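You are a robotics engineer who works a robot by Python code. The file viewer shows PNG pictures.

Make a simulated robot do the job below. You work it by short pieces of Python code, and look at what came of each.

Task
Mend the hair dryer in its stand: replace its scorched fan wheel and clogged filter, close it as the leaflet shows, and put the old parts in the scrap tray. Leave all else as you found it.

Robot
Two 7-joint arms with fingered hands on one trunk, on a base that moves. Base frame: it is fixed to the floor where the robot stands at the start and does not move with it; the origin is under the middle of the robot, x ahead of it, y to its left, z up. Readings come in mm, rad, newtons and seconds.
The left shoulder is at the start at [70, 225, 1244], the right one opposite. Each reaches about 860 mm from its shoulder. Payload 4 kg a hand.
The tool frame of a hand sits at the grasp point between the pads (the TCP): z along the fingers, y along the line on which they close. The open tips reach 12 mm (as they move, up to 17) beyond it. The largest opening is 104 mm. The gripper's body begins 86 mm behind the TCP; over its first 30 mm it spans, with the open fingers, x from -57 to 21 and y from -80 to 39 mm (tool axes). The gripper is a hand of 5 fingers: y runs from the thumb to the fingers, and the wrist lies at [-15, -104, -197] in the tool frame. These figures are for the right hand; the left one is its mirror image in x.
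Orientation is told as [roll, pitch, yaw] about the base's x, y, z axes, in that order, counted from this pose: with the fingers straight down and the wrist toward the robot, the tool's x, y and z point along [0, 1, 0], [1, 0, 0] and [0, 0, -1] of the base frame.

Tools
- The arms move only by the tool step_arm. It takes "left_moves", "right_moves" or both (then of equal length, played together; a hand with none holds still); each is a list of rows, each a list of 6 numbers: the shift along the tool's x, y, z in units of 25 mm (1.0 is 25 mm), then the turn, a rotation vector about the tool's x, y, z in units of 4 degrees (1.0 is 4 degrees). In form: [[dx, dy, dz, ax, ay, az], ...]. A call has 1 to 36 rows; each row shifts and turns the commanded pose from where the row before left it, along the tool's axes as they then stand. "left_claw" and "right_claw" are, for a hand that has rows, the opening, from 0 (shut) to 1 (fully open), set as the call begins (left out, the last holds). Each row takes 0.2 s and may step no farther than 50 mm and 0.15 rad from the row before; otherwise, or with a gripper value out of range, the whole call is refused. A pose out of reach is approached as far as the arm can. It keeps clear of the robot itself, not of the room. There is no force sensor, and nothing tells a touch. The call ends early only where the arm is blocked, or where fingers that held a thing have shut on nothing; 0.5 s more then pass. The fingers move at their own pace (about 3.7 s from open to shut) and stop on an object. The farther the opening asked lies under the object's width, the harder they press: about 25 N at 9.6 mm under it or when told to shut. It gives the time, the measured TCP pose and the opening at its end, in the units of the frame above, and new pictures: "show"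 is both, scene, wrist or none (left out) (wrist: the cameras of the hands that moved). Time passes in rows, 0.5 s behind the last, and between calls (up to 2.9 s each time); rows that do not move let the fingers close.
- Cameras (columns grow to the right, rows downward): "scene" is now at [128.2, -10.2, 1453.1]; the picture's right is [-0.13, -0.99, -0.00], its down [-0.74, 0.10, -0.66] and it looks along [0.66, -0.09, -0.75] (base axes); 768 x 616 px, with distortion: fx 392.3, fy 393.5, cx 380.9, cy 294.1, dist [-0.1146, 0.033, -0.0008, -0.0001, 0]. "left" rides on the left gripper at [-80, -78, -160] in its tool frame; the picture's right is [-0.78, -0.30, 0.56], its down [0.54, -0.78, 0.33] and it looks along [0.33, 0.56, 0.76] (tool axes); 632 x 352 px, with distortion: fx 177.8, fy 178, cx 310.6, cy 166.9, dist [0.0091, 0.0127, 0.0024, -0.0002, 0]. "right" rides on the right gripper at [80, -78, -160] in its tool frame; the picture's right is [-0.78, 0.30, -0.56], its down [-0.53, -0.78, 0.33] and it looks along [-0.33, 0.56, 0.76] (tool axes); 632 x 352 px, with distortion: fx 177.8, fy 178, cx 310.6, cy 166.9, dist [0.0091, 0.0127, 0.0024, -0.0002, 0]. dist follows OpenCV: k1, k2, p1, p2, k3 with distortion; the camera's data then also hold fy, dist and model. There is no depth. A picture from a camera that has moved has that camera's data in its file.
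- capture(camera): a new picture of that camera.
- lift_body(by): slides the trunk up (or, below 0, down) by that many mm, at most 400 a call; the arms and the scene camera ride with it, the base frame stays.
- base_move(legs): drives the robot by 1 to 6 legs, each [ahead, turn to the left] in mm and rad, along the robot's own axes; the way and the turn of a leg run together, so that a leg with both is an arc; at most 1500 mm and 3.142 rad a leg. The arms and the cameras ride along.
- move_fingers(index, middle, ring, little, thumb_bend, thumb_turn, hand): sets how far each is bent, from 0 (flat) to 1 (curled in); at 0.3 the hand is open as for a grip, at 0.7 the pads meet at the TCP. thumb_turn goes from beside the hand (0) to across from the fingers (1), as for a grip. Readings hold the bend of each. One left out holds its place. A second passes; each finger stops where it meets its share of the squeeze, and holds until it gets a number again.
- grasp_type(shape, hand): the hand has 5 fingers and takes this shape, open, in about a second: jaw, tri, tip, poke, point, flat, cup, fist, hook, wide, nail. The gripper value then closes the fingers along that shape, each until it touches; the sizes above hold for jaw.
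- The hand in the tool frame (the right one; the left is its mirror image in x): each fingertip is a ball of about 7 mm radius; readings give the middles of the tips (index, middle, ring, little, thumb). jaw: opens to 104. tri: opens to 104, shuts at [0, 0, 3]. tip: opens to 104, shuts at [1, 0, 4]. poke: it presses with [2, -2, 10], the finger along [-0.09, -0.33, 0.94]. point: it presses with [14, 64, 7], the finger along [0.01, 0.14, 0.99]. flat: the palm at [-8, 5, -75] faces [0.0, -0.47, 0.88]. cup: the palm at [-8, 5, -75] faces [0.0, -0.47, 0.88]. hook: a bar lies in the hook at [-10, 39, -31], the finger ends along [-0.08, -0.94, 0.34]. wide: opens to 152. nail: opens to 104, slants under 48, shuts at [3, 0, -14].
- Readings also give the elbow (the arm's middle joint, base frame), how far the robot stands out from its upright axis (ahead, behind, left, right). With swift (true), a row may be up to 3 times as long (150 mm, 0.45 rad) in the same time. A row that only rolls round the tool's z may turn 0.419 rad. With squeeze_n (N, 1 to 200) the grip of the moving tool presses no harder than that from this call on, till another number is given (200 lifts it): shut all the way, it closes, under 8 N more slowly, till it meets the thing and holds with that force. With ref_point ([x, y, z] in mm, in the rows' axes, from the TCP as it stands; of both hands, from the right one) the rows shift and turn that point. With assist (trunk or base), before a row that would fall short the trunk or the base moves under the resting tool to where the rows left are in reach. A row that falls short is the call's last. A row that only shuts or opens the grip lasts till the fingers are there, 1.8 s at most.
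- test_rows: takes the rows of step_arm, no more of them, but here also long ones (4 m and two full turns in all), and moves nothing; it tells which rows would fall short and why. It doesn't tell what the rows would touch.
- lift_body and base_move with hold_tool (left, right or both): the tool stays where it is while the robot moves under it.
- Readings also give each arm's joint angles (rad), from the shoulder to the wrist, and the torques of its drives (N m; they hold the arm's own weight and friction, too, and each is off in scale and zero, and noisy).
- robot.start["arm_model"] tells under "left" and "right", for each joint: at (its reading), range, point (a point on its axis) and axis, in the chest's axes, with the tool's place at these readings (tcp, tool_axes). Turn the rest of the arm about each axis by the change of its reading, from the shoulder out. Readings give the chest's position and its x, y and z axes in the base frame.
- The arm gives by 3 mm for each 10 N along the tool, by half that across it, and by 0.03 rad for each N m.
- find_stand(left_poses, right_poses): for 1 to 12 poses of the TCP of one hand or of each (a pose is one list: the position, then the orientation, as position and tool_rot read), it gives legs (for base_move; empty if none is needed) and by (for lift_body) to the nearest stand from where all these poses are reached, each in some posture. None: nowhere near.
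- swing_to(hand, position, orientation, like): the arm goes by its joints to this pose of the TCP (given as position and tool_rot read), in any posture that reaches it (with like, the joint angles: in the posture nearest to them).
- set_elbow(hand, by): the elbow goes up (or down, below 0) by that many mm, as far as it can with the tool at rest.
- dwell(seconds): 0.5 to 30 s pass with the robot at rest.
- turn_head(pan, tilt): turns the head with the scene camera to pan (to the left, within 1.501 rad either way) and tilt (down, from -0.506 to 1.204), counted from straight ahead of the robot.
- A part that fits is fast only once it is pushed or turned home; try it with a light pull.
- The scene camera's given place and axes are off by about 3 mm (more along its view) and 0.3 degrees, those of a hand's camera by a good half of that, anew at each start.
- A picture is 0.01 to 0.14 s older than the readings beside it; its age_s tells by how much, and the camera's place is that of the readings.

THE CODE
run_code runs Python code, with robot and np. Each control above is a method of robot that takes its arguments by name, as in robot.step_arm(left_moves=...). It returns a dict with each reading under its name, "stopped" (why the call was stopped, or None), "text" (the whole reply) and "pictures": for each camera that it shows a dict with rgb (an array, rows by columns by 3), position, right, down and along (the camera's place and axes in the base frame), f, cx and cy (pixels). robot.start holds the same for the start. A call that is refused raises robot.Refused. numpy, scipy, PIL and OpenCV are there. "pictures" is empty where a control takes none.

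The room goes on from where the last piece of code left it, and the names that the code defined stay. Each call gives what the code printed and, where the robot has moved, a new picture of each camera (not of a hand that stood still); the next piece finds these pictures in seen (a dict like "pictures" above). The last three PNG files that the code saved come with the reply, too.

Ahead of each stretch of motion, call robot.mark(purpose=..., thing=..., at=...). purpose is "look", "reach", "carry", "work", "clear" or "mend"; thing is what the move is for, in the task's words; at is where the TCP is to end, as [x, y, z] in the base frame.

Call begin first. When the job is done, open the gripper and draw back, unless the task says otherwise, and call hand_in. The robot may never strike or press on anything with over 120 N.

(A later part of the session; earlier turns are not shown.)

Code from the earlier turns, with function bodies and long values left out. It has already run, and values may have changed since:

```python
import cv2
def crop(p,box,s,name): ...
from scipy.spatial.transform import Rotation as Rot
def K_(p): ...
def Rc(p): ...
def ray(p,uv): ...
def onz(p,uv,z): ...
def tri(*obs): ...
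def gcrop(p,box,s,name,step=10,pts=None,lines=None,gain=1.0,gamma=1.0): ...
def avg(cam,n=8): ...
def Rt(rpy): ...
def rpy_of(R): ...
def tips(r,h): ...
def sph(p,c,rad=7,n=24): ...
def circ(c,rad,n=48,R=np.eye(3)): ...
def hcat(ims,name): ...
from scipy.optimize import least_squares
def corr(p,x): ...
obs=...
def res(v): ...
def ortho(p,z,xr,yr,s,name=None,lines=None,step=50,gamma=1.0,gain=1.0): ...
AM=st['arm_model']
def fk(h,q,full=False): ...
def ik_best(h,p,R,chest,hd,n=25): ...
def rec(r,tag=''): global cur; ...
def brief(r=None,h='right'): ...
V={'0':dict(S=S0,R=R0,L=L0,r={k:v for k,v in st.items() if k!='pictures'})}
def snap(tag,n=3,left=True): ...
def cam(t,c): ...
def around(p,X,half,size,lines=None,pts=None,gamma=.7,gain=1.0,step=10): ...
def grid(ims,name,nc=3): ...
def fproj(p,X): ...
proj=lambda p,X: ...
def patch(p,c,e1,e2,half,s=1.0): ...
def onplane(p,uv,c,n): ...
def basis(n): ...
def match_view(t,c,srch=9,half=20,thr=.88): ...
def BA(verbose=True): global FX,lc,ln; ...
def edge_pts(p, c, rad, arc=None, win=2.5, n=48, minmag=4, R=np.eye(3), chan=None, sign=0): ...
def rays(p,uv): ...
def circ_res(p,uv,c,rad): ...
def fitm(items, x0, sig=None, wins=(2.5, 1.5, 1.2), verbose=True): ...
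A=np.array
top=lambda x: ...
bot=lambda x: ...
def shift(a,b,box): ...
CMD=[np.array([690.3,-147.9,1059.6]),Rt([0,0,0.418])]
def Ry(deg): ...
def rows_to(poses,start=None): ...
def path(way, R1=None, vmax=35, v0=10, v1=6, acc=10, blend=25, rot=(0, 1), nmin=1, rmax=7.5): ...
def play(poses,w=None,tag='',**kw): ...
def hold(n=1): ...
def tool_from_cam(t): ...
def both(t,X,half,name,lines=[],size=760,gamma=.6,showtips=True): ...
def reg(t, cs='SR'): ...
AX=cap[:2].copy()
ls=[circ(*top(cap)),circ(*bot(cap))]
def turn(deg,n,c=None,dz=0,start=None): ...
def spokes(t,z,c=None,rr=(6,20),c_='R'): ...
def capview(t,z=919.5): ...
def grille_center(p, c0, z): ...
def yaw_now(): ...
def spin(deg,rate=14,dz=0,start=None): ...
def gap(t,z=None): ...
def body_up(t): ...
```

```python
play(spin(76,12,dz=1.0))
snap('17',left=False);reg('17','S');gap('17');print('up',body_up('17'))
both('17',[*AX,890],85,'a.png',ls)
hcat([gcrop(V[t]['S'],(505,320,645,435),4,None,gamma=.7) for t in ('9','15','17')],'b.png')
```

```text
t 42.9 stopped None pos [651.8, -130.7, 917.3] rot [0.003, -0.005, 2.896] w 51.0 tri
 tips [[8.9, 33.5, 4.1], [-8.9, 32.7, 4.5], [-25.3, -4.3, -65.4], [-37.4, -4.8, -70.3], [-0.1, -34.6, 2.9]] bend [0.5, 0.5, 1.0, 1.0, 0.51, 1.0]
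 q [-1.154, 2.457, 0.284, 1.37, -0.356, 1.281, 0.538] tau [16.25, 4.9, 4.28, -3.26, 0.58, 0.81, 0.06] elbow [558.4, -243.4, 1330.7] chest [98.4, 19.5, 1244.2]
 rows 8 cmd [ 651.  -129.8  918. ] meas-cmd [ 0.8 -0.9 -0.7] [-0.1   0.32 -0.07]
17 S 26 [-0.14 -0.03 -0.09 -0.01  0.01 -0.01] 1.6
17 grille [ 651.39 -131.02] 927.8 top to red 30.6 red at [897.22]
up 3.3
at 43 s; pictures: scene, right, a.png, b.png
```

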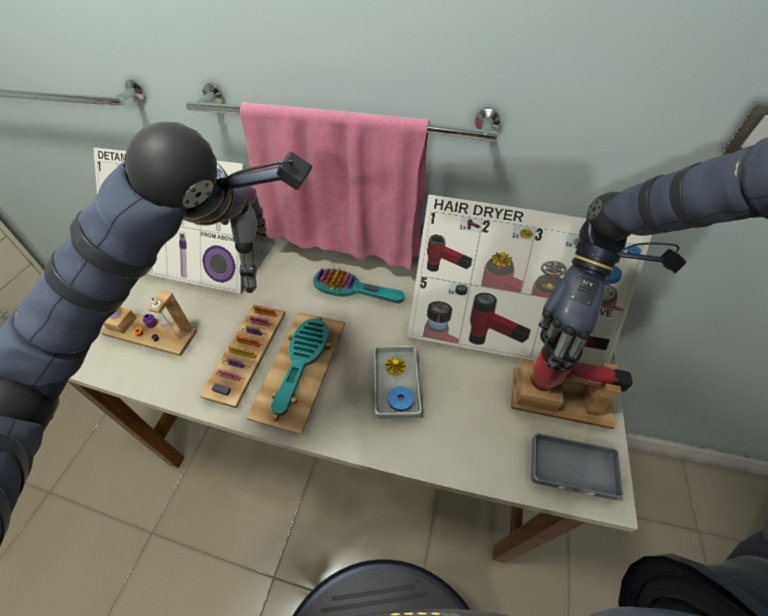

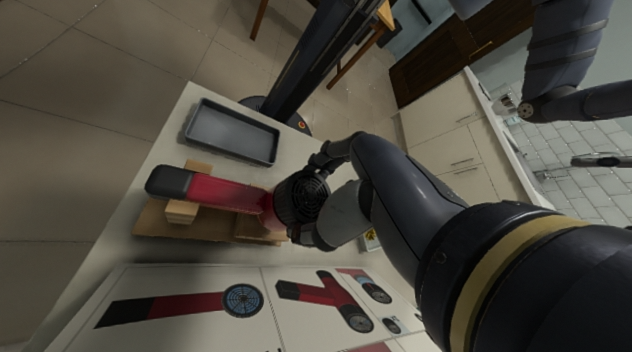

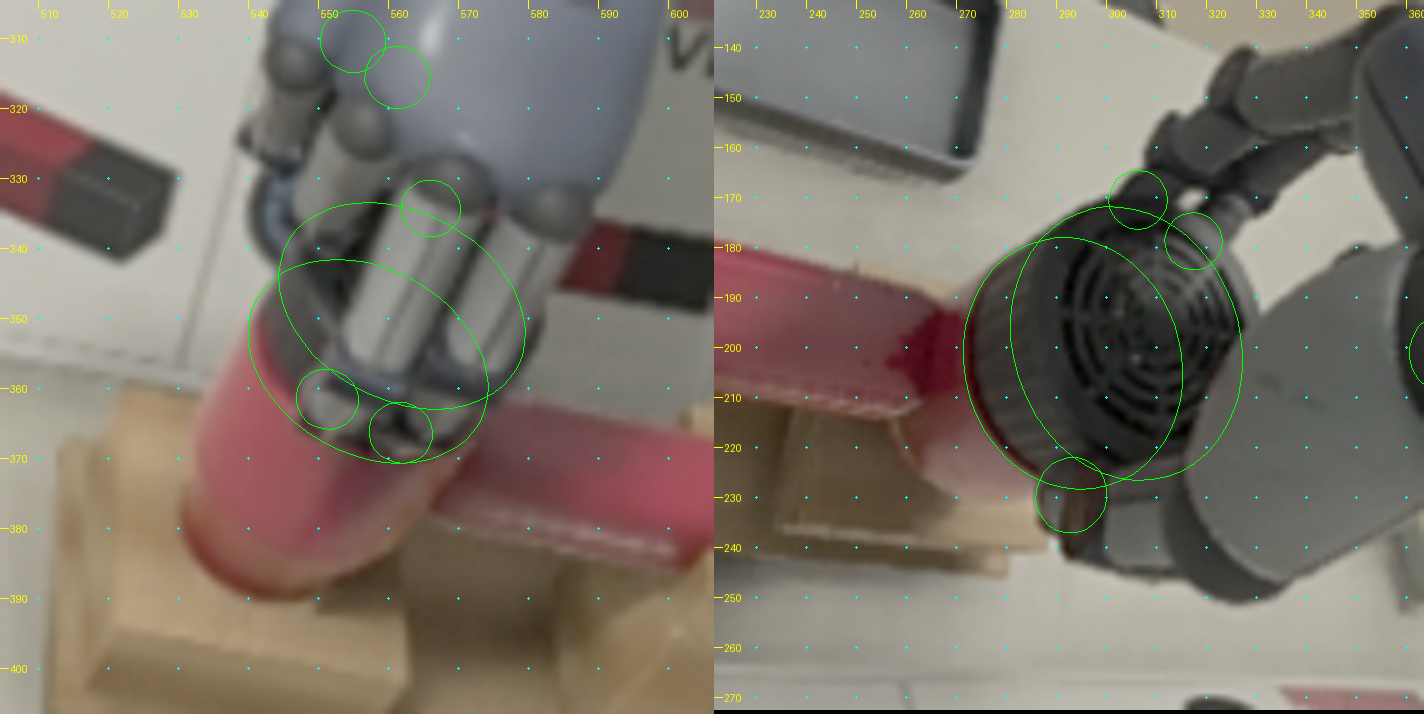

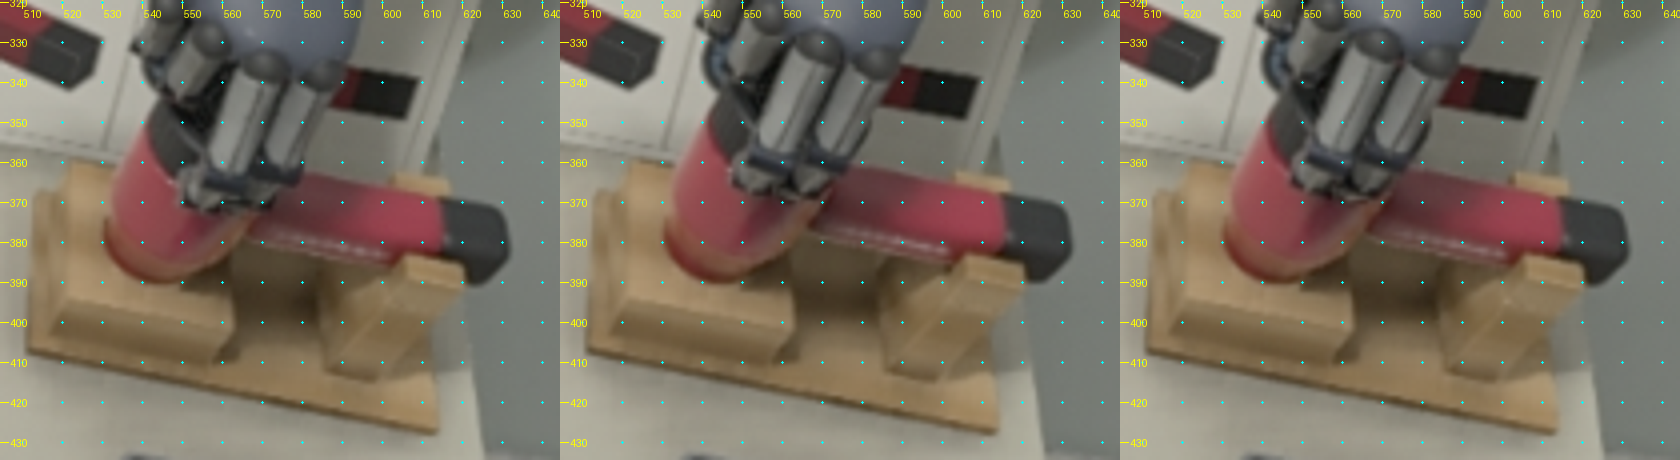

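```python
play(path([[651.0,-129.8,914.5]],vmax=4))
robot.mark(purpose='reach',thing='cap of the hair dryer',at=[651,-130,914])
play(hold(1)+spin(-181,18,dz=-.5),w=74)
robot.mark(purpose='work',thing='cap of the hair dryer',at=[651,-130,920])
play(hold(1)+spin(105,11,dz=6),w=0,squeeze_n=15)
snap('18',left=False);reg('18');gap('18');print('up',body_up('18'))
both('18',[*AX,890],85,'a.png',ls)
```

```text
t 43.6 stopped None pos [651.9, -128.8, 914.9] rot [0.003, -0.005, 2.894] w 51.2 tri
 tips [[8.9, 33.5, 4.1], [-8.9, 32.7, 4.5], [-25.3, -4.3, -65.4], [-37.4, -4.8, -70.3], [-0.6, -34.1, 3.4]] bend [0.5, 0.5, 1.0, 1.0, 0.51, 1.0]
 q [-1.161, 2.459, 0.284, 1.368, -0.354, 1.276, 0.538] tau [15.12, 4.31, 3.35, -2.99, 0.2, 0.57, 0.03] elbow [561.0, -243.9, 1328.4] chest [97.5, 20.7, 1244.0]
 rows 1 cmd [ 651.  -129.8  914.5] meas-cmd [0.9 1.  0.4] [-0.1   0.32 -0.19]
t 48.3 stopped None pos [651.2, -129.6, 915.6] rot [0.003, 0.002, -0.265] w 74.9 tri
 tips [[8.7, 44.6, 4.1], [-9.1, 43.8, 3.9], [-25.5, -7.4, -56.4], [-37.6, -8.1, -62.0], [0.0, -44.8, 3.5]] bend [0.41, 0.42, 0.95, 0.96, 0.42, 0.99]
 q [-1.011, 2.135, 0.363, 2.208, 0.649, -1.103, 2.206] tau [9.74, 5.64, 4.87, -0.12, -0.68, -0.44, 0.06] elbow [515.4, -342.4, 1322.4] chest [97.3, 20.5, 1244.1]
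 rows 14 cmd [ 651.  -129.8  914. ] meas-cmd [0.2 0.2 1.6] [ 0.2   0.07 -0.18]
t 52.6 stopped None pos [652.5, -129.6, 920.5] rot [-0.001, 0.003, 1.572] w 50.6 tri
 tips [[8.8, 32.1, 4.4], [-8.8, 31.1, 4.7], [-25.8, -5.3, -64.8], [-37.0, -6.5, -69.7], [1.2, -35.3, 3.1]] bend [0.51, 0.51, 1.0, 1.0, 0.52, 1.0]
 q [-0.819, 2.206, -0.019, 1.761, 0.084, 0.532, 1.183] tau [10.25, 8.11, 4.33, -1.17, 0.39, 0.13, 0.07] elbow [502.2, -335.4, 1361.1] chest [97.3, 20.6, 1244.1]
 rows 13 cmd [ 651.  -129.8  920. ] meas-cmd [1.5 0.2 0.5] [-0.17 -0.06  0.07]
18 S 29 [-0.03 -0.02  0.05 -0.01 -0.01 -0.02] 1.8
18 R 10 [ 0.56 -0.11  0.25  0.    0.03 -0.01] 0.9
18 grille [ 653.39 -131.12] 931.0 top to red 32.8 red at [898.18]
up 1.1
at 53 s; pictures: scene, right, a.png
```

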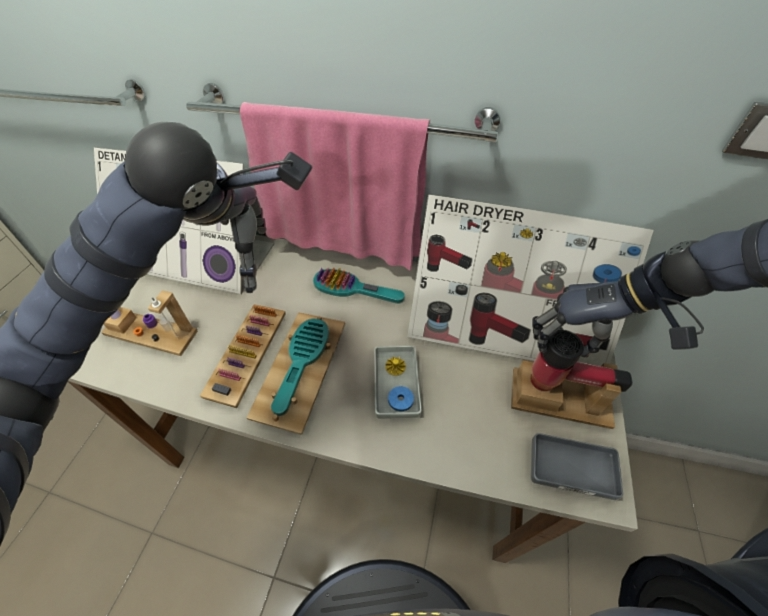

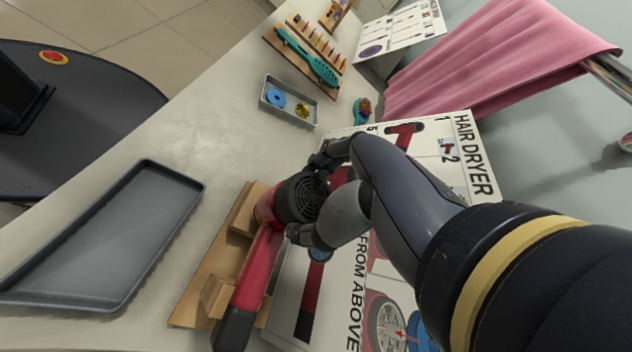

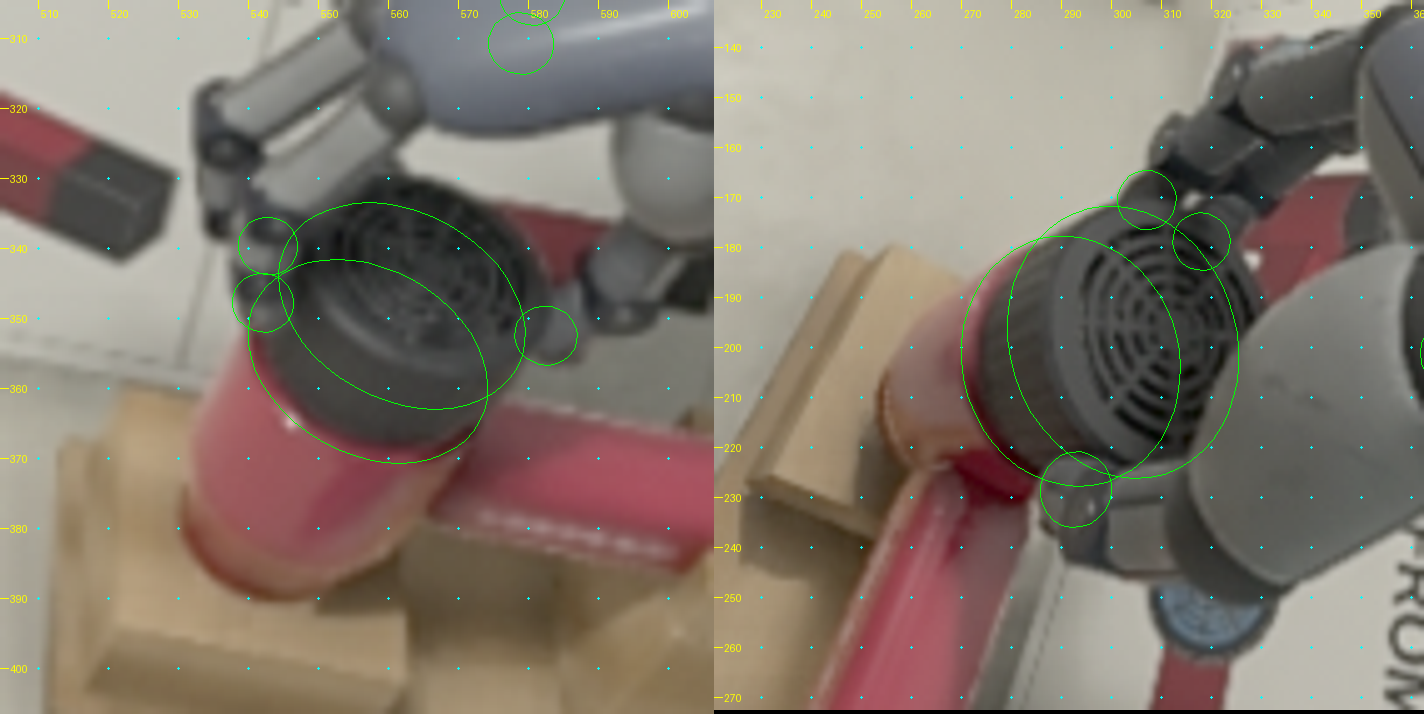

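```python
for n in ('standFL','standFR','leafBL','scrapBL','scrapFL','scrapFR','scrapBR'): print(n,tri(*[(cam('0',c),uv) for c,uv in obs[n].items()]))
def zscan(c,keys,half=30,zs=np.arange(754,770,.5)):
    out=[]
    for z in zs:
        Ps=[patch(cam(*k),np.array([c[0],c[1],z]),A([0,-1.,0]),A([-1.,0,0]),half) for k in keys];Ps=[np.log(q.mean(2)+5) for q in Ps if q is not None]
        Ps=[(cv2.GaussianBlur(q,(0,0),2)-cv2.GaussianBlur(q,(0,0),6))[8:-8,8:-8].ravel() for q in Ps];C=np.corrcoef(Ps);out.append(C[np.triu_indices(len(Ps),1)].mean())
    return zs[np.argmax(out)],round(max(out),2),len(Ps)
ks=[('1','R'),('2','R'),('13','R'),('0','R'),('11','R'),('18','R'),('6','R')]
for c in ((500,-60),(560,-30),(500,20),(620,0)): print(c,zscan(c,ks,40))
print('edge',zscan((437,-100),[('0','S'),('1','S'),('2','R'),('6','R'),('0','L'),('18','R')],14),zscan((442,-308),[('0','S'),('1','S'),('0','R'),('6','R'),('9','R'),('17','R')],16))
ortho(cam('18','S'),762,(400,750),(-330,230),2.4,'a.png',lines=[circ([505,-50,0],30),circ([575,20,0],25)])
```

```text
standFL (array([605.1 , -87.67, 763.6 ]), [1.4, 0.8, 1.0])
standFR (array([ 610.87, -280.44,  766.76]), [1.4, 0.4, 1.7])
leafBL (array([713.06, 143.05, 763.21]), [0.8, 0.8])
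scrapBL (array([ 555.49, -130.22,  779.45]), [1.6, 1.0, 2.3])
scrapFL (array([ 477.35, -132.73,  778.8 ]), [1.4, 1.0, 1.1])
scrapFR (array([ 479.92, -279.25,  780.95]), [0.1, 0.1])
scrapBR (array([ 560.49, -275.82,  780.73]), [0.3, 0.3])
(500, -60) (np.float64(761.0), np.float64(0.89), 5)
(560, -30) (np.float64(761.0), np.float64(0.7), 7)
(500, 20) (np.float64(758.5), np.float64(0.89), 4)
(620, 0) (np.float64(759.0), np.float64(0.47), 7)
edge (np.float64(758.5), np.float64(0.95), 6) (np.float64(760.0), np.float64(0.91), 5)
at 53 s; pictures: a.png
```

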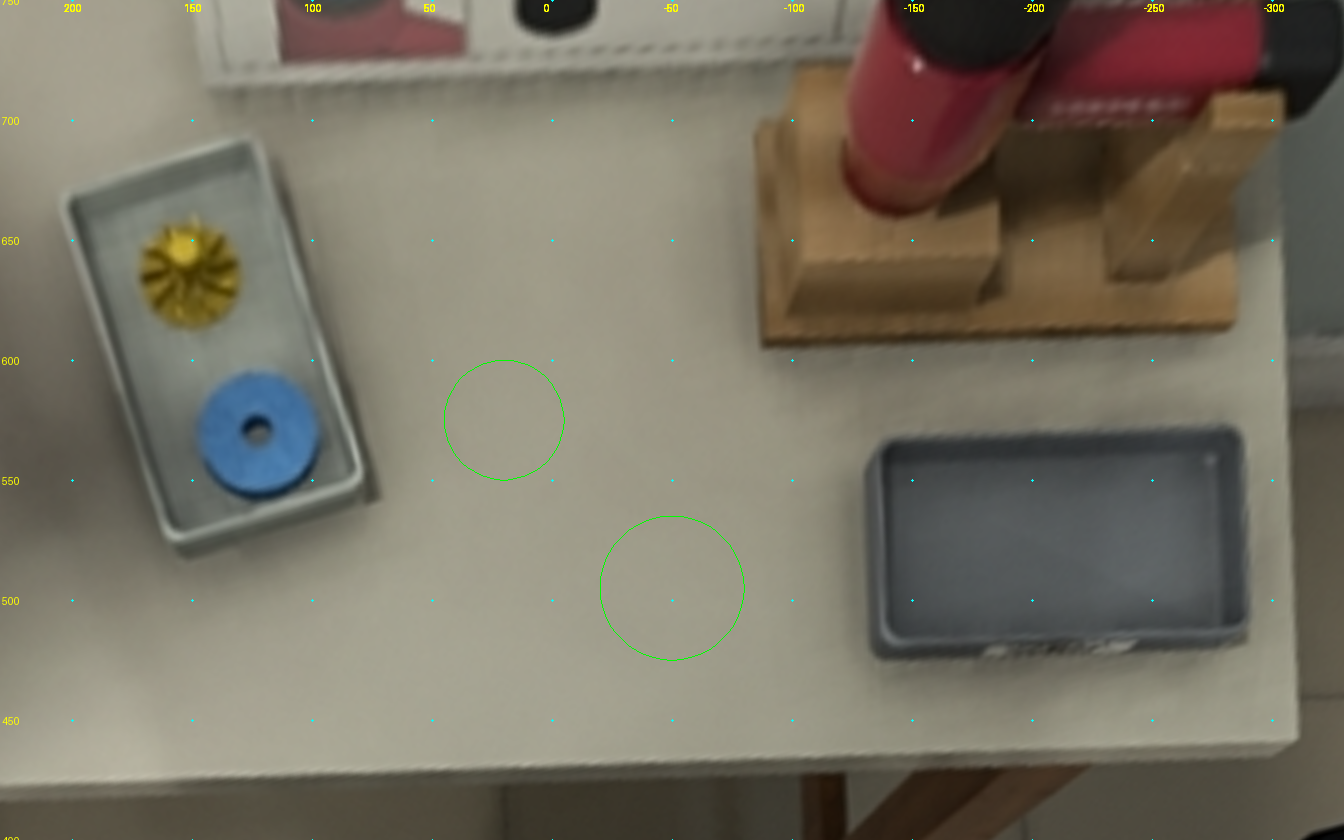

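```python
ZT=760.0;PCAP=A([510.,-48.]);PGUARD=A([578.,18.])
robot.mark(purpose='carry',thing='cap of the hair dryer',at=[510,-48,777])
play(path([CMD[0]+[-.8,0,30]],vmax=9,v0=3,acc=2))
snap('19',left=False);reg('19');print('up',body_up('19'))
both('19',[*AX,910],75,'a.png',[])
```

```text
t 54.1 stopped None pos [650.8, -130.5, 950.9] rot [0.0, 0.004, 1.571] w 50.4 tri
 tips [[8.8, 32.1, 4.4], [-8.8, 31.1, 4.7], [-25.8, -5.3, -64.8], [-37.0, -6.5, -69.7], [-1.6, -35.2, 2.9]] bend [0.51, 0.51, 1.0, 1.0, 0.51, 1.0]
 q [-0.705, 2.238, -0.087, 1.792, 0.086, 0.569, 1.222] tau [9.56, 9.15, 4.69, -1.99, 0.34, 0.18, 0.01] elbow [491.3, -334.4, 1384.9] chest [97.4, 20.5, 1244.1]
 rows 5 cmd [ 650.2 -129.8  950. ] meas-cmd [ 0.6 -0.7  0.9] [-0.23 -0.    0.01]
19 S 28 [-0.02  0.01  0.02 -0.01 -0.   -0.01] 0.6
19 R 7 [ 0.1   0.63  0.57 -0.08 -0.03  0.04] 2.1
up 1.8
at 54 s; pictures: scene, right, a.png
```

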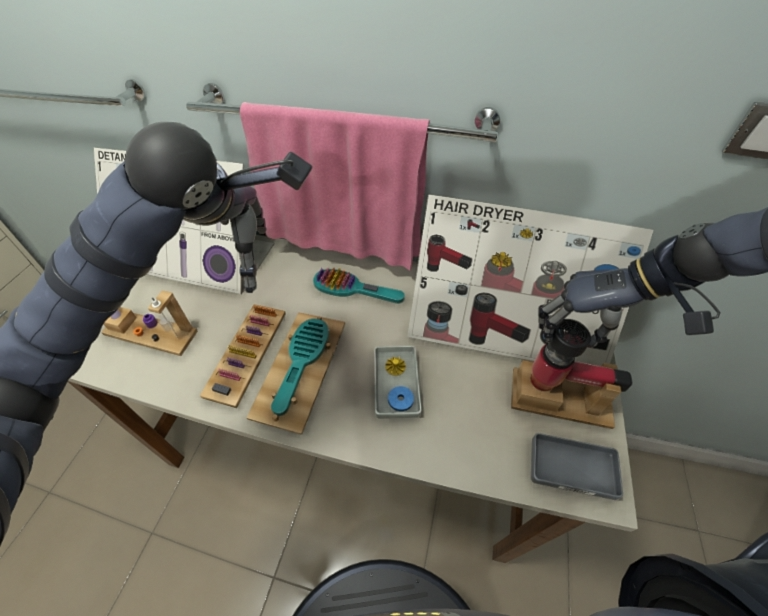

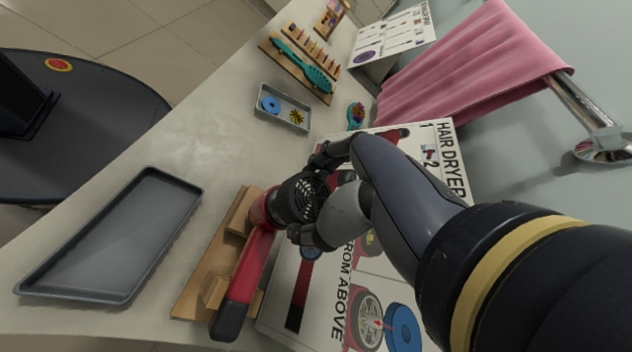

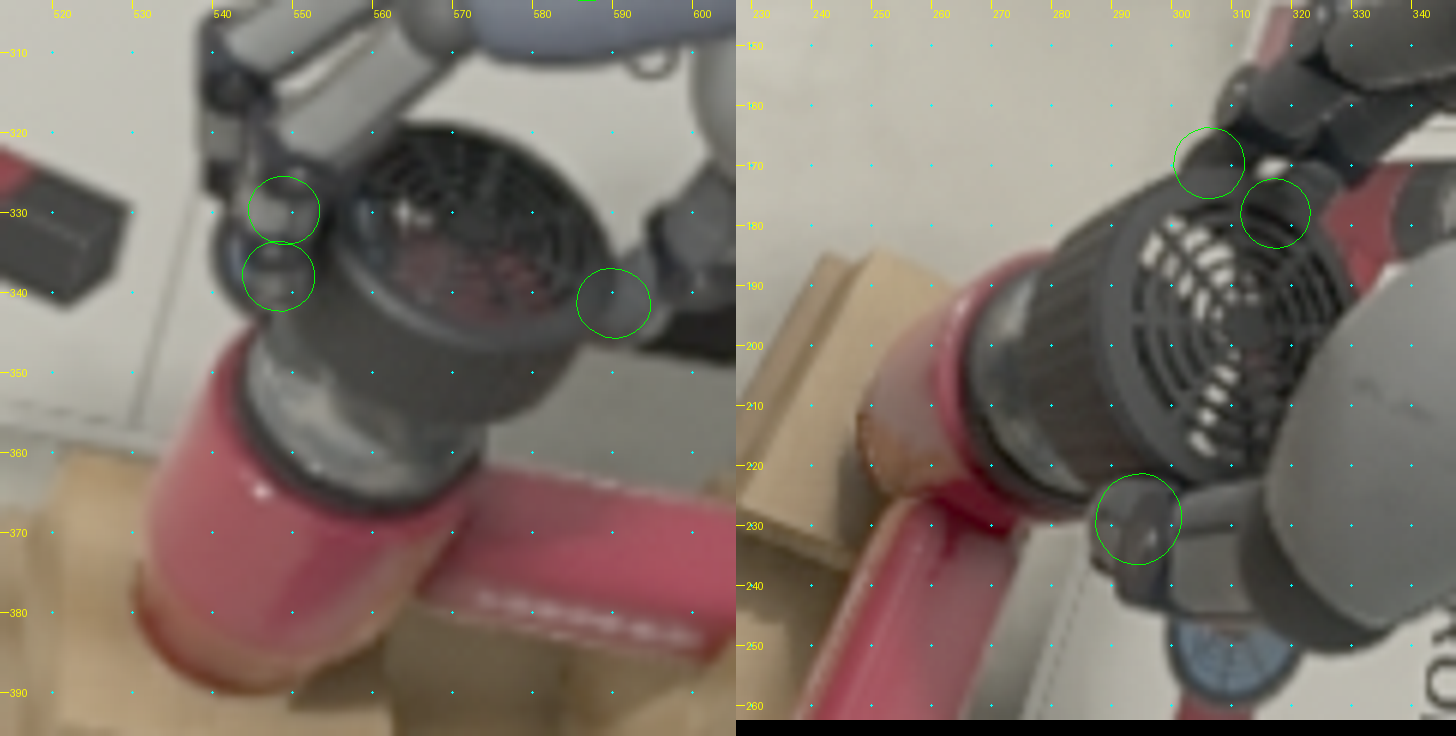

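```python
def go(ps,**kw):
    tx=robot.test_rows(right_moves=rows_to(ps))['text']
    assert tx.startswith('every'),tx
    return play(ps,**kw)
go(path([[*PCAP,955],[*PCAP,776.5]],blend=90,v1=4,acc=8))
snap('20',left=False);reg('20')
both('20',[*PCAP,775],70,'a.png',[circ([*PCAP,ZT],29.5),circ([*PCAP,ZT+24],29.5)])
grid([around(cam('20',c),A([*AX,900]),45,700,gamma=.6) for c in 'SR'],'b.png')
```

```text
Traceback (most recent call last):
  File "code32", line 6, in <module>
    go(path([[*PCAP,955],[*PCAP,776.5]],blend=90,v1=4,acc=8))
    ~~^^^^^^^^^^^^^^^^^^^^^^^^^^^^^^^^^^^^^^^^^^^^^^^^^^^^^^^
  File "code32", line 4, in go
    assert tx.startswith('every'),tx
           ~~~~~~~~~~~~~^^^^^^^^^
AssertionError: right hand would fall short: row 9, 10, 11 (row 9: joint 1 at its end (1 is at the shoulder); short by 29.0 mm and 0.0 rad; another posture of the arm reaches the last pose; with assist the robot looks for a place from which the rows are in reach)
right fingertips at the last pose, as now bent (base frame): [[501.0, -16.0, 773.0], [519.0, -16.0, 773.0], [536.0, -53.0, 842.0], [547.0, -54.0, 847.0], [510.0, -84.0, 774.0]]
at 54 s; pictures: scene
```

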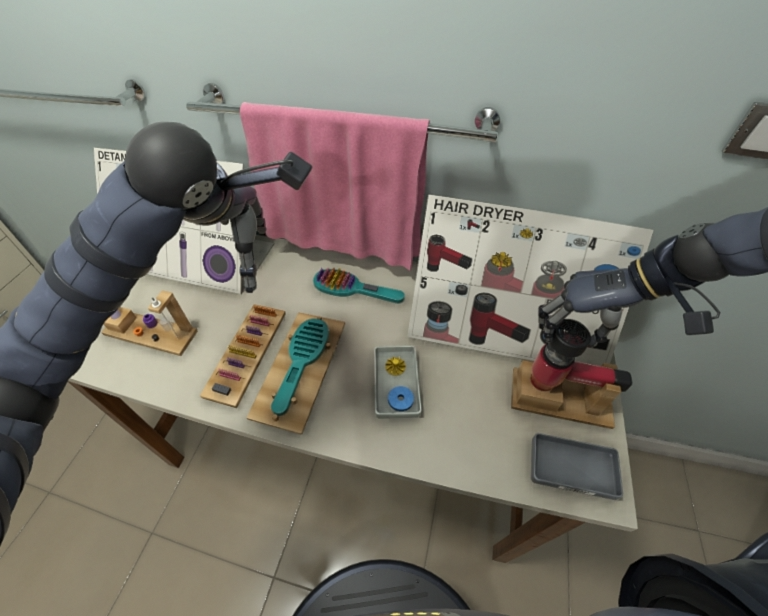

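```python
def tour(dz,yaw=85):
    H=975;pts=[([*PCAP,955],yaw),([*PCAP,776],yaw),([*PCAP,H],yaw),([*AX,H],yaw),([*AX,905],yaw),([*AX,H],yaw),([518,-235,H],yaw),([518,-235,772],yaw),([518,-235,H],yaw),([*AX,H],yaw),([*AX,895],yaw),([*AX,H],yaw),([*PGUARD,H],yaw),([*PGUARD,772],yaw),([*PGUARD,850],yaw),([633,152,850],yaw),([633,152,780],yaw),([633,152,850],yaw),([564,123,850],55),([564,123,772],55),([564,123,H],55),([*AX,H],yaw)]
    ps=[(CMD[0]+[0,0,dz],CMD[1])]+[(A(p)+[0,0,dz],Ry(y)) for p,y in pts]
    for a in (ps[:12],ps[:1]+ps[12:],ps[:1]+[(A([*AX,910+dz]),Ry(y)) for y in (130,180,130,80,30,-20,30,80)]):
        print(dz,robot.test_rows(right_moves=rows_to(a))['text'].split('\n')[0])
for dz in (80,120,160): tour(dz)
def branch(p,R,chest,hd=0.417):
    Rz=Rot.from_euler('z',hd).as_matrix();pc=Rz.T@(np.array(p)-chest);Rcx=Rz.T@R;rg=np.array(AM['right']['range']);mid=rg.mean(1);hw=(rg[:,1]-rg[:,0])/2
    def f(q):
        a,b=fk('right',q);return np.r_[(a-pc),200*Rot.from_matrix(b@Rcx.T).as_rotvec(),3*((q-mid)/hw)**5]
    lo=rg[:,0].copy();lo[1]=1.65
    s=least_squares(f,cur['right_joint angles'],bounds=(lo,rg[:,1]),max_nfev=200);return round(np.linalg.norm(s.fun[:6]),1),s.x
for dz in (80,120,160):
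    for n,p in dict(dryer=[*AX,900],cap=[*PCAP,776],guard=[*PGUARD,772],scrap=[518,-235,772],fan=[633,152,780]).items(): print(dz,n,branch(p,Ry(85),A([97.5,20.5,1243.5-dz])))
```

```text
80 every row is in reach
80 right hand would fall short: row 6, 7, 8, 9, 10, 11, 12 (row 6: joint 1, 2 at its end (1 is at the shoulder); short by 36.0 mm and 0.0 rad; another posture of the arm reaches the last pose; with assist the robot looks for a place from which the rows are in reach)
80 every row is in reach
120 every row is in reach
120 right hand would fall short: row 6, 7, 8, 9, 10, 11, 12 (row 6: joint 1, 2 at its end (1 is at the shoulder); short by 4.0 mm and 0.0 rad; another posture of the arm reaches the last pose; with assist the robot looks for a place from which the rows are in reach)
120 every row is in reach
160 every row is in reach
160 right hand would fall short: row 7, 9, 10, 11, 12 (row 7: joint 1, 2 at its end (1 is at the shoulder); short by 35.0 mm and 0.0 rad; another posture of the arm reaches the last pose; with assist the robot looks for a place from which the rows are in reach)
160 every row is in reach
80 dryer (np.float64(0.0), array([-0.55,  1.99,  0.04,  1.85, -0.54,  0.61,  1.83]))
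80 cap (np.float64(0.1), array([-1.11,  2.22,  0.15,  2.21, -0.71, -0.17,  1.99]))
80 guard (np.float64(5.4), array([-1.15,  2.57,  0.2 ,  1.97, -1.35, -0.24,  2.95]))
80 scrap (np.float64(0.0), array([ 0.13,  1.8 , -1.08,  2.  , -0.43,  0.4 ,  1.24]))
80 fan (np.float64(75.1), array([-1.15,  2.57,  0.5 ,  1.87, -0.67, -0.02,  2.38]))
120 dryer (np.float64(0.0), array([-0.4 ,  1.99,  0.  ,  1.87, -0.58,  0.7 ,  1.92]))
120 cap (np.float64(0.1), array([-0.92,  2.15,  0.11,  2.28,  0.14, -0.1 ,  1.16]))
120 guard (np.float64(0.1), array([-1.1 ,  2.37,  0.35,  2.03,  0.74, -0.  ,  0.79]))
120 scrap (np.float64(0.0), array([ 0.3 ,  1.89, -1.16,  2.07, -0.51,  0.46,  1.36]))
120 fan (np.float64(46.6), array([-1.15,  2.57,  0.56,  1.84,  2.08, -0.07, -0.35]))
160 dryer (np.float64(0.0), array([-0.27,  2.01, -0.02,  1.87, -0.59,  0.79,  1.98]))
160 cap (np.float64(0.0), array([-0.73,  2.04,  0.09,  2.34,  1.34, -0.2 , -0.01]))
160 guard (np.float64(0.1), array([-0.94,  2.39,  0.29,  2.09, -0.35,  0.05,  1.94]))
160 scrap (np.float64(0.0), array([ 0.51,  1.97, -1.24,  2.12, -0.63,  0.56,  1.53]))
160 fan (np.float64(21.3), array([-1.15,  2.57,  0.65,  1.8 , -1.02,  0.18,  2.77]))
at 54 s; pictures: scene
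```

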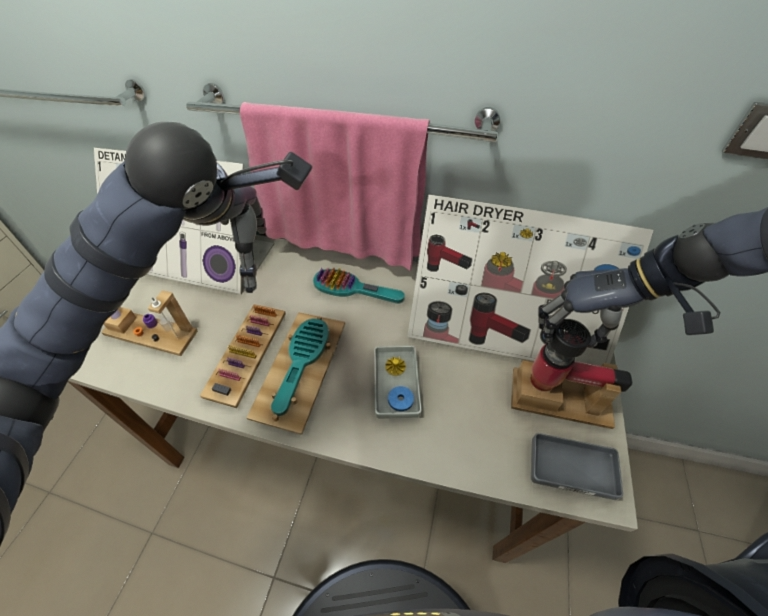

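```python
CH=A([97.5,20.5,1243.5]);HD=0.417;RZ=Rot.from_euler('z',HD).as_matrix()
def ik_el(p,R,ez,q0):
    pc=RZ.T@(A(p)-CH);Rcx=RZ.T@R;rg=A(AM['right']['range'])
    def f(q):
        a,b,pts=fk('right',q,True);return np.r_[a-pc,200*Rot.from_matrix(b@Rcx.T).as_rotvec(),.05*(pts[3][2]+CH[2]-ez)]
    s=least_squares(f,q0,bounds=(rg[:,0],rg[:,1]),max_nfev=200);return s.x,np.linalg.norm(s.fun[:6])
q0=A(cur['right_joint angles'])
for zt_,yw in ((840,85),(900,85)):
  for ez in (1200,1140):
    for seed in ([.6,1.1,-1.2,2.1,1.6,-.7,-.7],[.6,1.1,-1.2,2.1,-1.5,.7,2.4]):
        q1,e=ik_el([*PCAP,zt_],Ry(yw),ez,seed);print(zt_,ez,q1,round(e,2))
        o=[]
        for u in (0,.1,.2,.35,.5,.65,.8,.9):
            a,b=fk('right',q0+(q1-q0)*u);a=RZ@a+CH;b=RZ@b;o.append([int(x) for x in a]+[int(np.degrees(np.arccos(-b[2,2])))])
        print('   ',o)
q=A([.6,1.1,-1.2,2.1,1.6,-.7,-.7])
for n,p,y in [('dry',[*AX,910],y) for y in (-30,10,50,85,130,170)]+[('cap',[*PCAP,776],85),('guard',[*PGUARD,772],85),('scrap',[518,-235,772],85),('fan',[633,152,780],85),('filt',[564,123,772],55)]:
    print(n,y,*ik_el(p,Ry(y),1160 if n=='dry' else 1100,q))
```

```text
840 1200 [ 1.16  1.34 -1.9   2.17  1.13 -0.41 -0.15] 0.0
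    [[651, -130, 950, 0], [670, -170, 961, 7], [677, -202, 961, 12], [671, -228, 941, 16], [650, -216, 905, 15], [618, -171, 870, 11], [577, -110, 847, 7], [544, -73, 841, 3]]
840 1200 [ 1.16  1.33 -1.9   2.17 -2.01  0.41  2.99] 0.0
    [[651, -130, 950, 0], [638, -190, 949, 4], [617, -232, 938, 7], [580, -256, 908, 9], [548, -238, 872, 10], [527, -190, 844, 10], [516, -128, 832, 7], [512, -86, 833, 4]]
840 1140 [ 0.21  1.28 -0.83  2.17  1.19 -0.65 -0.35] 0.0
    [[651, -130, 950, 0], [670, -144, 952, 7], [682, -159, 949, 13], [687, -179, 933, 18], [672, -183, 906, 18], [640, -165, 874, 14], [592, -123, 848, 8], [553, -87, 839, 4]]
840 1140 [ 0.21  1.28 -0.83  2.17 -1.95  0.65  2.79] 0.0
    [[651, -130, 950, 0], [629, -162, 942, 3], [606, -185, 930, 6], [571, -201, 906, 9], [543, -196, 880, 11], [522, -171, 856, 10], [512, -128, 840, 7], [510, -91, 836, 4]]
900 1200 [ 0.76  1.43 -1.28  2.29  1.29 -0.63 -0.25] 0.0
    [[651, -130, 950, 0], [671, -150, 962, 7], [684, -169, 968, 13], [687, -189, 963, 18], [672, -189, 943, 18], [640, -162, 918, 14], [593, -114, 900, 8], [554, -79, 896, 3]]
900 1200 [ 0.76  1.43 -1.28  2.29 -1.85  0.63  2.89] 0.0
    [[651, -130, 950, 0], [632, -168, 952, 3], [609, -193, 947, 5], [574, -209, 932, 8], [545, -199, 913, 10], [525, -168, 897, 10], [514, -122, 890, 7], [511, -86, 891, 4]]
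900 1140 [-0.01  1.28 -0.42  2.29  1.28 -0.85 -0.35] 0.0
    [[651, -130, 950, 0], [670, -130, 954, 8], [684, -134, 954, 14], [691, -144, 948, 19], [679, -147, 931, 19], [646, -134, 911, 15], [595, -104, 896, 8], [555, -77, 894, 4]]
900 1140 [-0.01  1.28 -0.42  2.29 -1.87  0.84  2.79] 0.0
    [[651, -130, 950, 0], [621, -146, 945, 3], [593, -155, 938, 7], [555, -160, 925, 10], [526, -154, 911, 12], [508, -135, 899, 11], [502, -105, 892, 8], [504, -78, 892, 4]]
dry -30 [ 0.88  1.2  -1.26  2.16  0.57 -1.64  1.92] 6.041202578835371e-12
dry 10 [ 0.17  1.33 -0.54  2.19  0.57 -1.11  1.16] 2.0619003916654664e-13
dry 50 [-0.14  1.33 -0.14  2.02  1.21 -0.78  0.03] 3.649002477328931e-12
dry 85 [ 0.29  1.32 -0.51  1.78  1.8  -0.97 -0.93] 3.3517794691470645e-13
dry 130 [ 0.89  1.17 -1.07  1.49  1.98 -1.45 -1.67] 5.895413716797045e-13
dry 170 [ 1.1   1.   -1.27  1.36  1.87 -1.8  -2.19] 2.359061790503627e-13
cap 85 [ 0.14  1.16 -0.86  2.01  1.14 -0.58 -0.46] 9.049287257567778e-12
guard 85 [ 0.71  1.   -1.35  1.77  1.27 -0.55 -0.41] 1.3976005724013796e-11
scrap 85 [ 1.56  1.58 -2.57  1.81  2.61 -0.38 -1.92] 0.01736627657246059
fan 85 [ 1.03  0.63 -1.58  1.42  1.38 -0.56 -0.34] 9.365309206964242e-13
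filt 55 [ 1.    0.72 -1.76  1.82  0.35 -0.76  1.1 ] 6.899499387956473e-13
at 54 s; pictures: none, as the robot has not moved
```

```python
go(path([[575,-85,950],[*PCAP,930]],blend=40))
snap('20',left=False);reg('20')
q0=A(cur['right_joint angles'])
for zt_,yw in ((830,85),(860,85)):
  for ez in (1170,1140,1110,1090):
    q1,e=ik_el([*PCAP,zt_],Ry(yw),ez,[.6,1.1,-1.2,2.1,1.6,-.7,-.7]);print(zt_,ez,q1,round(e,2))
    o=[]
    for u in (0,.1,.2,.35,.5,.65,.8,.9):
        a,b=fk('right',q0+(q1-q0)*u);a=RZ@a+CH;b=RZ@b;o.append([int(x) for x in a]+[int(np.degrees(np.arccos(-b[2,2])))])
    print('   ',o)
grid([around(cam('20',c),A([*AX,900]),45,700,gamma=.6) for c in 'S'],'b.png')
```

```text
t 56.0 stopped None pos [511.2, -49.1, 930.4] rot [0.0, -0.002, 1.57] w 50.8 tri
 tips [[8.8, 32.1, 4.4], [-8.8, 31.1, 4.7], [-25.8, -5.3, -64.8], [-37.0, -6.5, -69.7], [0.4, -36.3, 3.1]] bend [0.51, 0.51, 1.0, 1.0, 0.5, 1.0]
 q [-0.74, 2.231, 0.0, 2.307, 0.113, 0.03, 1.22] tau [9.12, 6.19, 4.12, 0.41, -0.09, 0.22, -0.03] elbow [493.5, -335.9, 1378.8] chest [97.3, 20.6, 1244.1]
 rows 7 cmd [510. -48. 930.] meas-cmd [ 1.2 -1.1  0.4] [ 0.11 -0.   -0.05]
20 S 33 [ 0.01 -0.02  0.03 -0.02 -0.   -0.02] 1.5
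20 R few 1
830 1170 [ 0.69  1.33 -1.41  2.15  1.15 -0.49 -0.25] 0.0
    [[511, -49, 930, 0], [547, -80, 935, 5], [572, -110, 935, 9], [589, -144, 924, 11], [587, -155, 902, 10], [572, -142, 874, 8], [549, -107, 849, 4], [530, -77, 837, 1]]
830 1140 [ 0.26  1.28 -0.91  2.15  1.17 -0.61 -0.35] 0.0
    [[511, -49, 930, 0], [545, -71, 933, 5], [571, -94, 932, 9], [591, -124, 921, 12], [593, -141, 901, 12], [579, -136, 874, 10], [555, -109, 849, 6], [534, -81, 837, 3]]
830 1110 [ 0.01  1.19 -0.6   2.15  1.17 -0.73 -0.43] 0.0
    [[511, -49, 930, 0], [545, -65, 932, 5], [572, -84, 930, 10], [595, -112, 920, 14], [598, -130, 899, 14], [584, -130, 873, 12], [558, -107, 848, 7], [535, -81, 836, 4]]
830 1090 [-0.09  1.12 -0.46  2.15  1.17 -0.81 -0.48] 0.0
    [[511, -49, 930, 0], [546, -62, 932, 6], [574, -80, 930, 11], [598, -108, 919, 15], [602, -127, 899, 15], [588, -128, 872, 13], [560, -107, 847, 8], [536, -81, 835, 4]]
860 1170 [ 0.48  1.36 -1.09  2.21  1.21 -0.6  -0.29] 0.0
    [[511, -49, 930, 0], [545, -73, 936, 5], [570, -97, 938, 9], [589, -127, 931, 12], [589, -141, 915, 12], [576, -133, 893, 9], [552, -105, 873, 5], [532, -78, 864, 2]]
860 1140 [ 0.12  1.28 -0.68  2.21  1.21 -0.72 -0.36] 0.0
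    [[511, -49, 930, 0], [544, -65, 934, 5], [569, -83, 935, 9], [590, -109, 928, 13], [593, -125, 913, 13], [580, -123, 892, 11], [556, -102, 872, 7], [534, -78, 863, 3]]
860 1110 [-0.07  1.18 -0.44  2.21  1.2  -0.83 -0.42] 0.0
    [[511, -49, 930, 0], [544, -60, 934, 6], [570, -76, 934, 10], [594, -101, 927, 14], [597, -118, 911, 14], [584, -119, 890, 12], [558, -100, 871, 8], [535, -77, 862, 4]]
860 1090 [-0.14  1.11 -0.33  2.21  1.19 -0.91 -0.46] 0.0
    [[511, -49, 930, 0], [545, -58, 934, 6], [573, -73, 934, 11], [597, -98, 927, 15], [601, -116, 911, 15], [587, -118, 890, 13], [560, -100, 870, 8], [536, -77, 862, 4]]
at 56 s; pictures: scene, right, b.png
```

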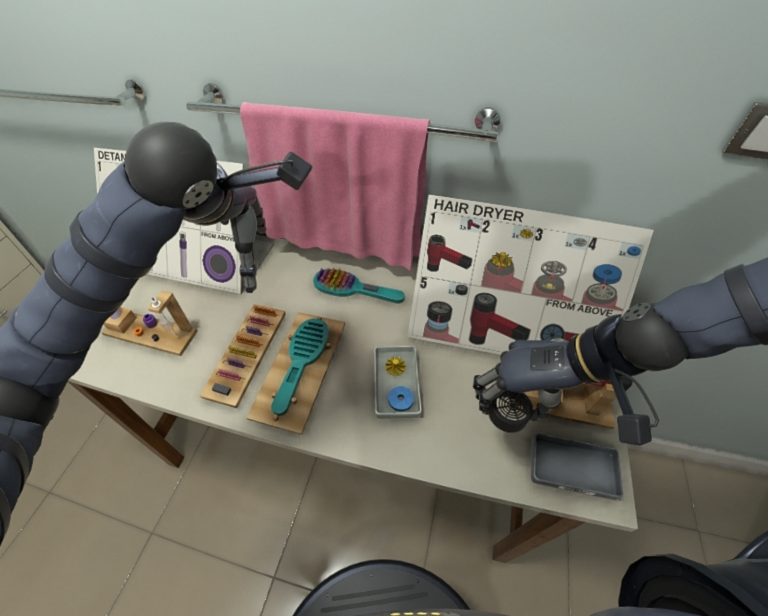

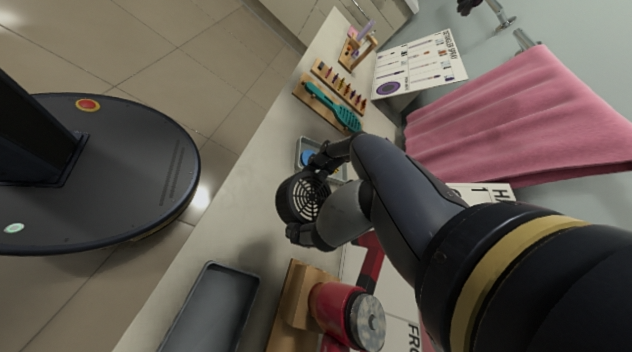

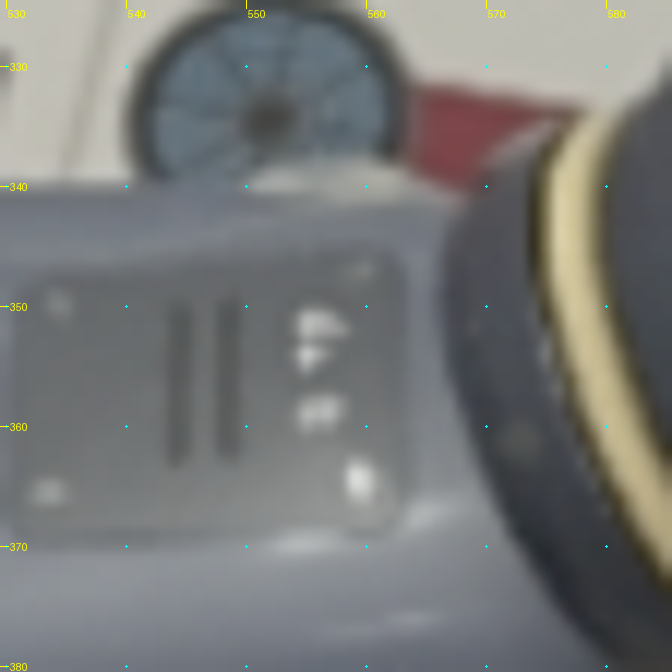

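```python
PCAP=A([490.,15.]);PGUARD=A([545.,-58.])
for zt_ in (890,):
  for ez in (1150,1120,1100):
    q1,e=ik_el([*PCAP,zt_],Ry(85),ez,[.6,1.1,-1.2,2.1,1.6,-.7,-.7]);print(zt_,ez,q1,round(e,2))
    o=[]
    for u in (.2,.3,.4,.5,.6,.7,.8):
        a,b=fk('right',q0+(q1-q0)*u);a=RZ@a+CH;b=RZ@b
        pts=np.r_[circ([0,0,17],30),circ([0,0,-10],30),[[-58,y,z] for y in (-40,0,40) for z in (-40,-80)],[[0,-68,-20],[0,-45,11]]]@b.T+a
        d=np.hypot(np.maximum(np.linalg.norm(pts[:,:2]-AX,axis=1)-27,0),np.maximum(pts[:,2]-914,0)).min()
        o.append([int(x) for x in a]+[int(d)])
    print('   ',o)
around(cam('20','R'),A([*AX,895]),60,800,gamma=.6,lines=[circ([*AX,911],24.3),circ([*AX,902],24.3),circ([*AX,917],5)]).save('a.png')
```

```text
890 1150 [ 0.77  1.21 -1.3   2.31  1.01 -0.76  0.06] 0.0
    [[571, -98, 943, 31], [584, -115, 941, 18], [587, -123, 933, 9], [583, -119, 921, 8], [573, -103, 909, 22], [558, -78, 898, 38], [539, -47, 891, 55]]
890 1120 [ 0.5   1.16 -0.99  2.31  1.02 -0.85 -0.03] 0.0
    [[571, -89, 941, 33], [586, -105, 939, 17], [591, -115, 931, 8], [588, -114, 920, 5], [578, -102, 908, 18], [563, -81, 897, 36], [542, -51, 889, 51]]
890 1100 [ 0.36  1.11 -0.82  2.31  1.03 -0.92 -0.08] 0.0
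    [[572, -84, 940, 35], [587, -100, 938, 17], [593, -110, 930, 7], [590, -111, 919, 3], [581, -101, 907, 16], [565, -81, 895, 36], [544, -53, 888, 50]]
at 56 s; pictures: a.png
```

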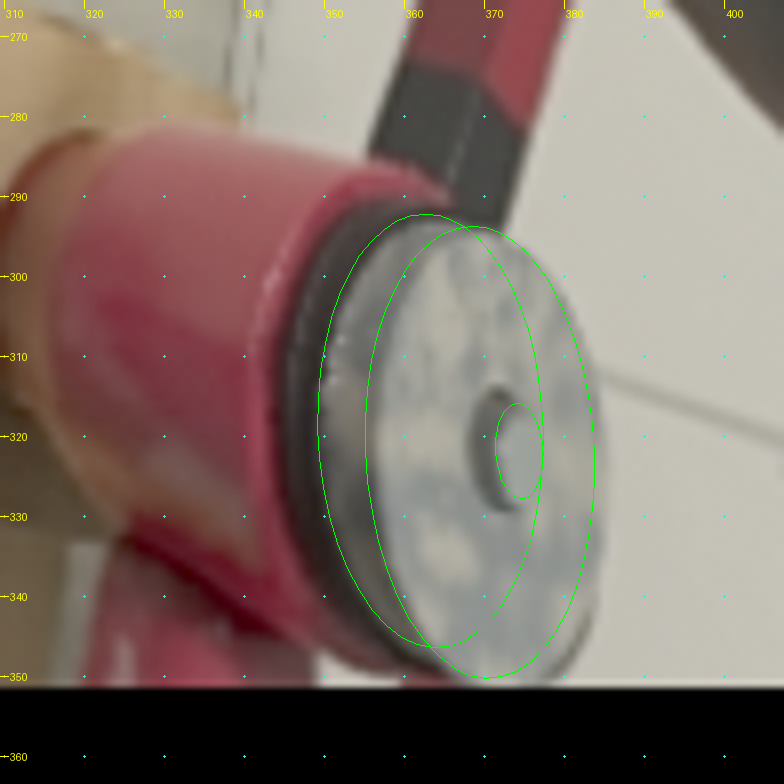

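```python
PCAP=A([488.,15.])
robot.mark(purpose='carry',thing='cap of the hair dryer',at=[488,15,777])
go(path([[*PCAP,920]]))
q0=A(cur['right_joint angles'])
def sim(q0,q1):
    o=[]
    for u in (.2,.3,.4,.5,.6,.7,.8):
        a,b=fk('right',q0+(q1-q0)*u);a=RZ@a+CH;b=RZ@b
        pts=np.r_[circ([0,0,17],30),circ([0,0,-10],30),[[-58,y,z] for y in (-40,0,40) for z in (-40,-80)],[[0,-68,-20],[0,-45,11]]]@b.T+a
        d=np.hypot(np.maximum(np.linalg.norm(pts[:,:2]-AX,axis=1)-28,0),np.maximum(pts[:,2]-914,0)).min()
        o.append([int(x) for x in a]+[int(d)])
    return o
for zt_ in (850,890):
  for ez in (1160,1130):
    q1,e=ik_el([*PCAP,zt_],Ry(85),ez,[.6,1.1,-1.2,2.1,1.6,-.7,-.7]);print(zt_,ez,q1,round(e,2));print(sim(q0,q1))
```

```text
t 57.3 stopped None pos [489.0, 14.7, 921.2] rot [0.002, -0.004, 1.57] w 50.2 tri
 tips [[8.8, 32.1, 4.4], [-8.8, 31.1, 4.7], [-25.8, -5.3, -64.8], [-37.0, -6.5, -69.7], [0.4, -36.2, 2.9]] bend [0.51, 0.51, 1.0, 1.0, 0.52, 1.0]
 q [-0.986, 2.337, 0.3, 2.339, 0.188, -0.176, 1.281] tau [10.19, 3.65, 4.08, 1.2, -0.26, 0.2, -0.02] elbow [533.8, -289.1, 1355.6] chest [97.3, 20.4, 1244.1]
 rows 4 cmd [488.  15. 920.] meas-cmd [ 1.  -0.3  1.2] [ 0.23  0.11 -0.05]
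850 1160 [ 0.97  1.17 -1.65  2.23  0.86 -0.6   0.17] 0.0
[[578, -87, 938, 27], [593, -126, 937, 11], [593, -147, 926, 0], [585, -148, 908, 8], [571, -129, 888, 20], [553, -96, 871, 21], [532, -55, 860, 55]]
850 1130 [ 0.67  1.16 -1.3   2.23  0.92 -0.69  0.04] 0.0
[[576, -76, 936, 33], [593, -113, 934, 10], [597, -137, 925, 0], [591, -144, 909, 1], [578, -133, 890, 13], [560, -106, 872, 14], [539, -68, 859, 44]]
890 1160 [ 0.87  1.22 -1.42  2.31  0.99 -0.72  0.1 ] 0.0
[[576, -76, 943, 36], [592, -112, 946, 21], [595, -133, 940, 13], [588, -137, 928, 3], [576, -123, 913, 15], [558, -94, 900, 36], [537, -57, 892, 55]]
890 1130 [ 0.58  1.18 -1.09  2.31  1.01 -0.82  0.01] 0.0
[[574, -66, 941, 43], [592, -100, 943, 20], [597, -122, 938, 12], [592, -130, 927, 1], [580, -122, 913, 11], [563, -98, 899, 33], [541, -64, 890, 50]]
at 57 s; pictures: scene, right
```

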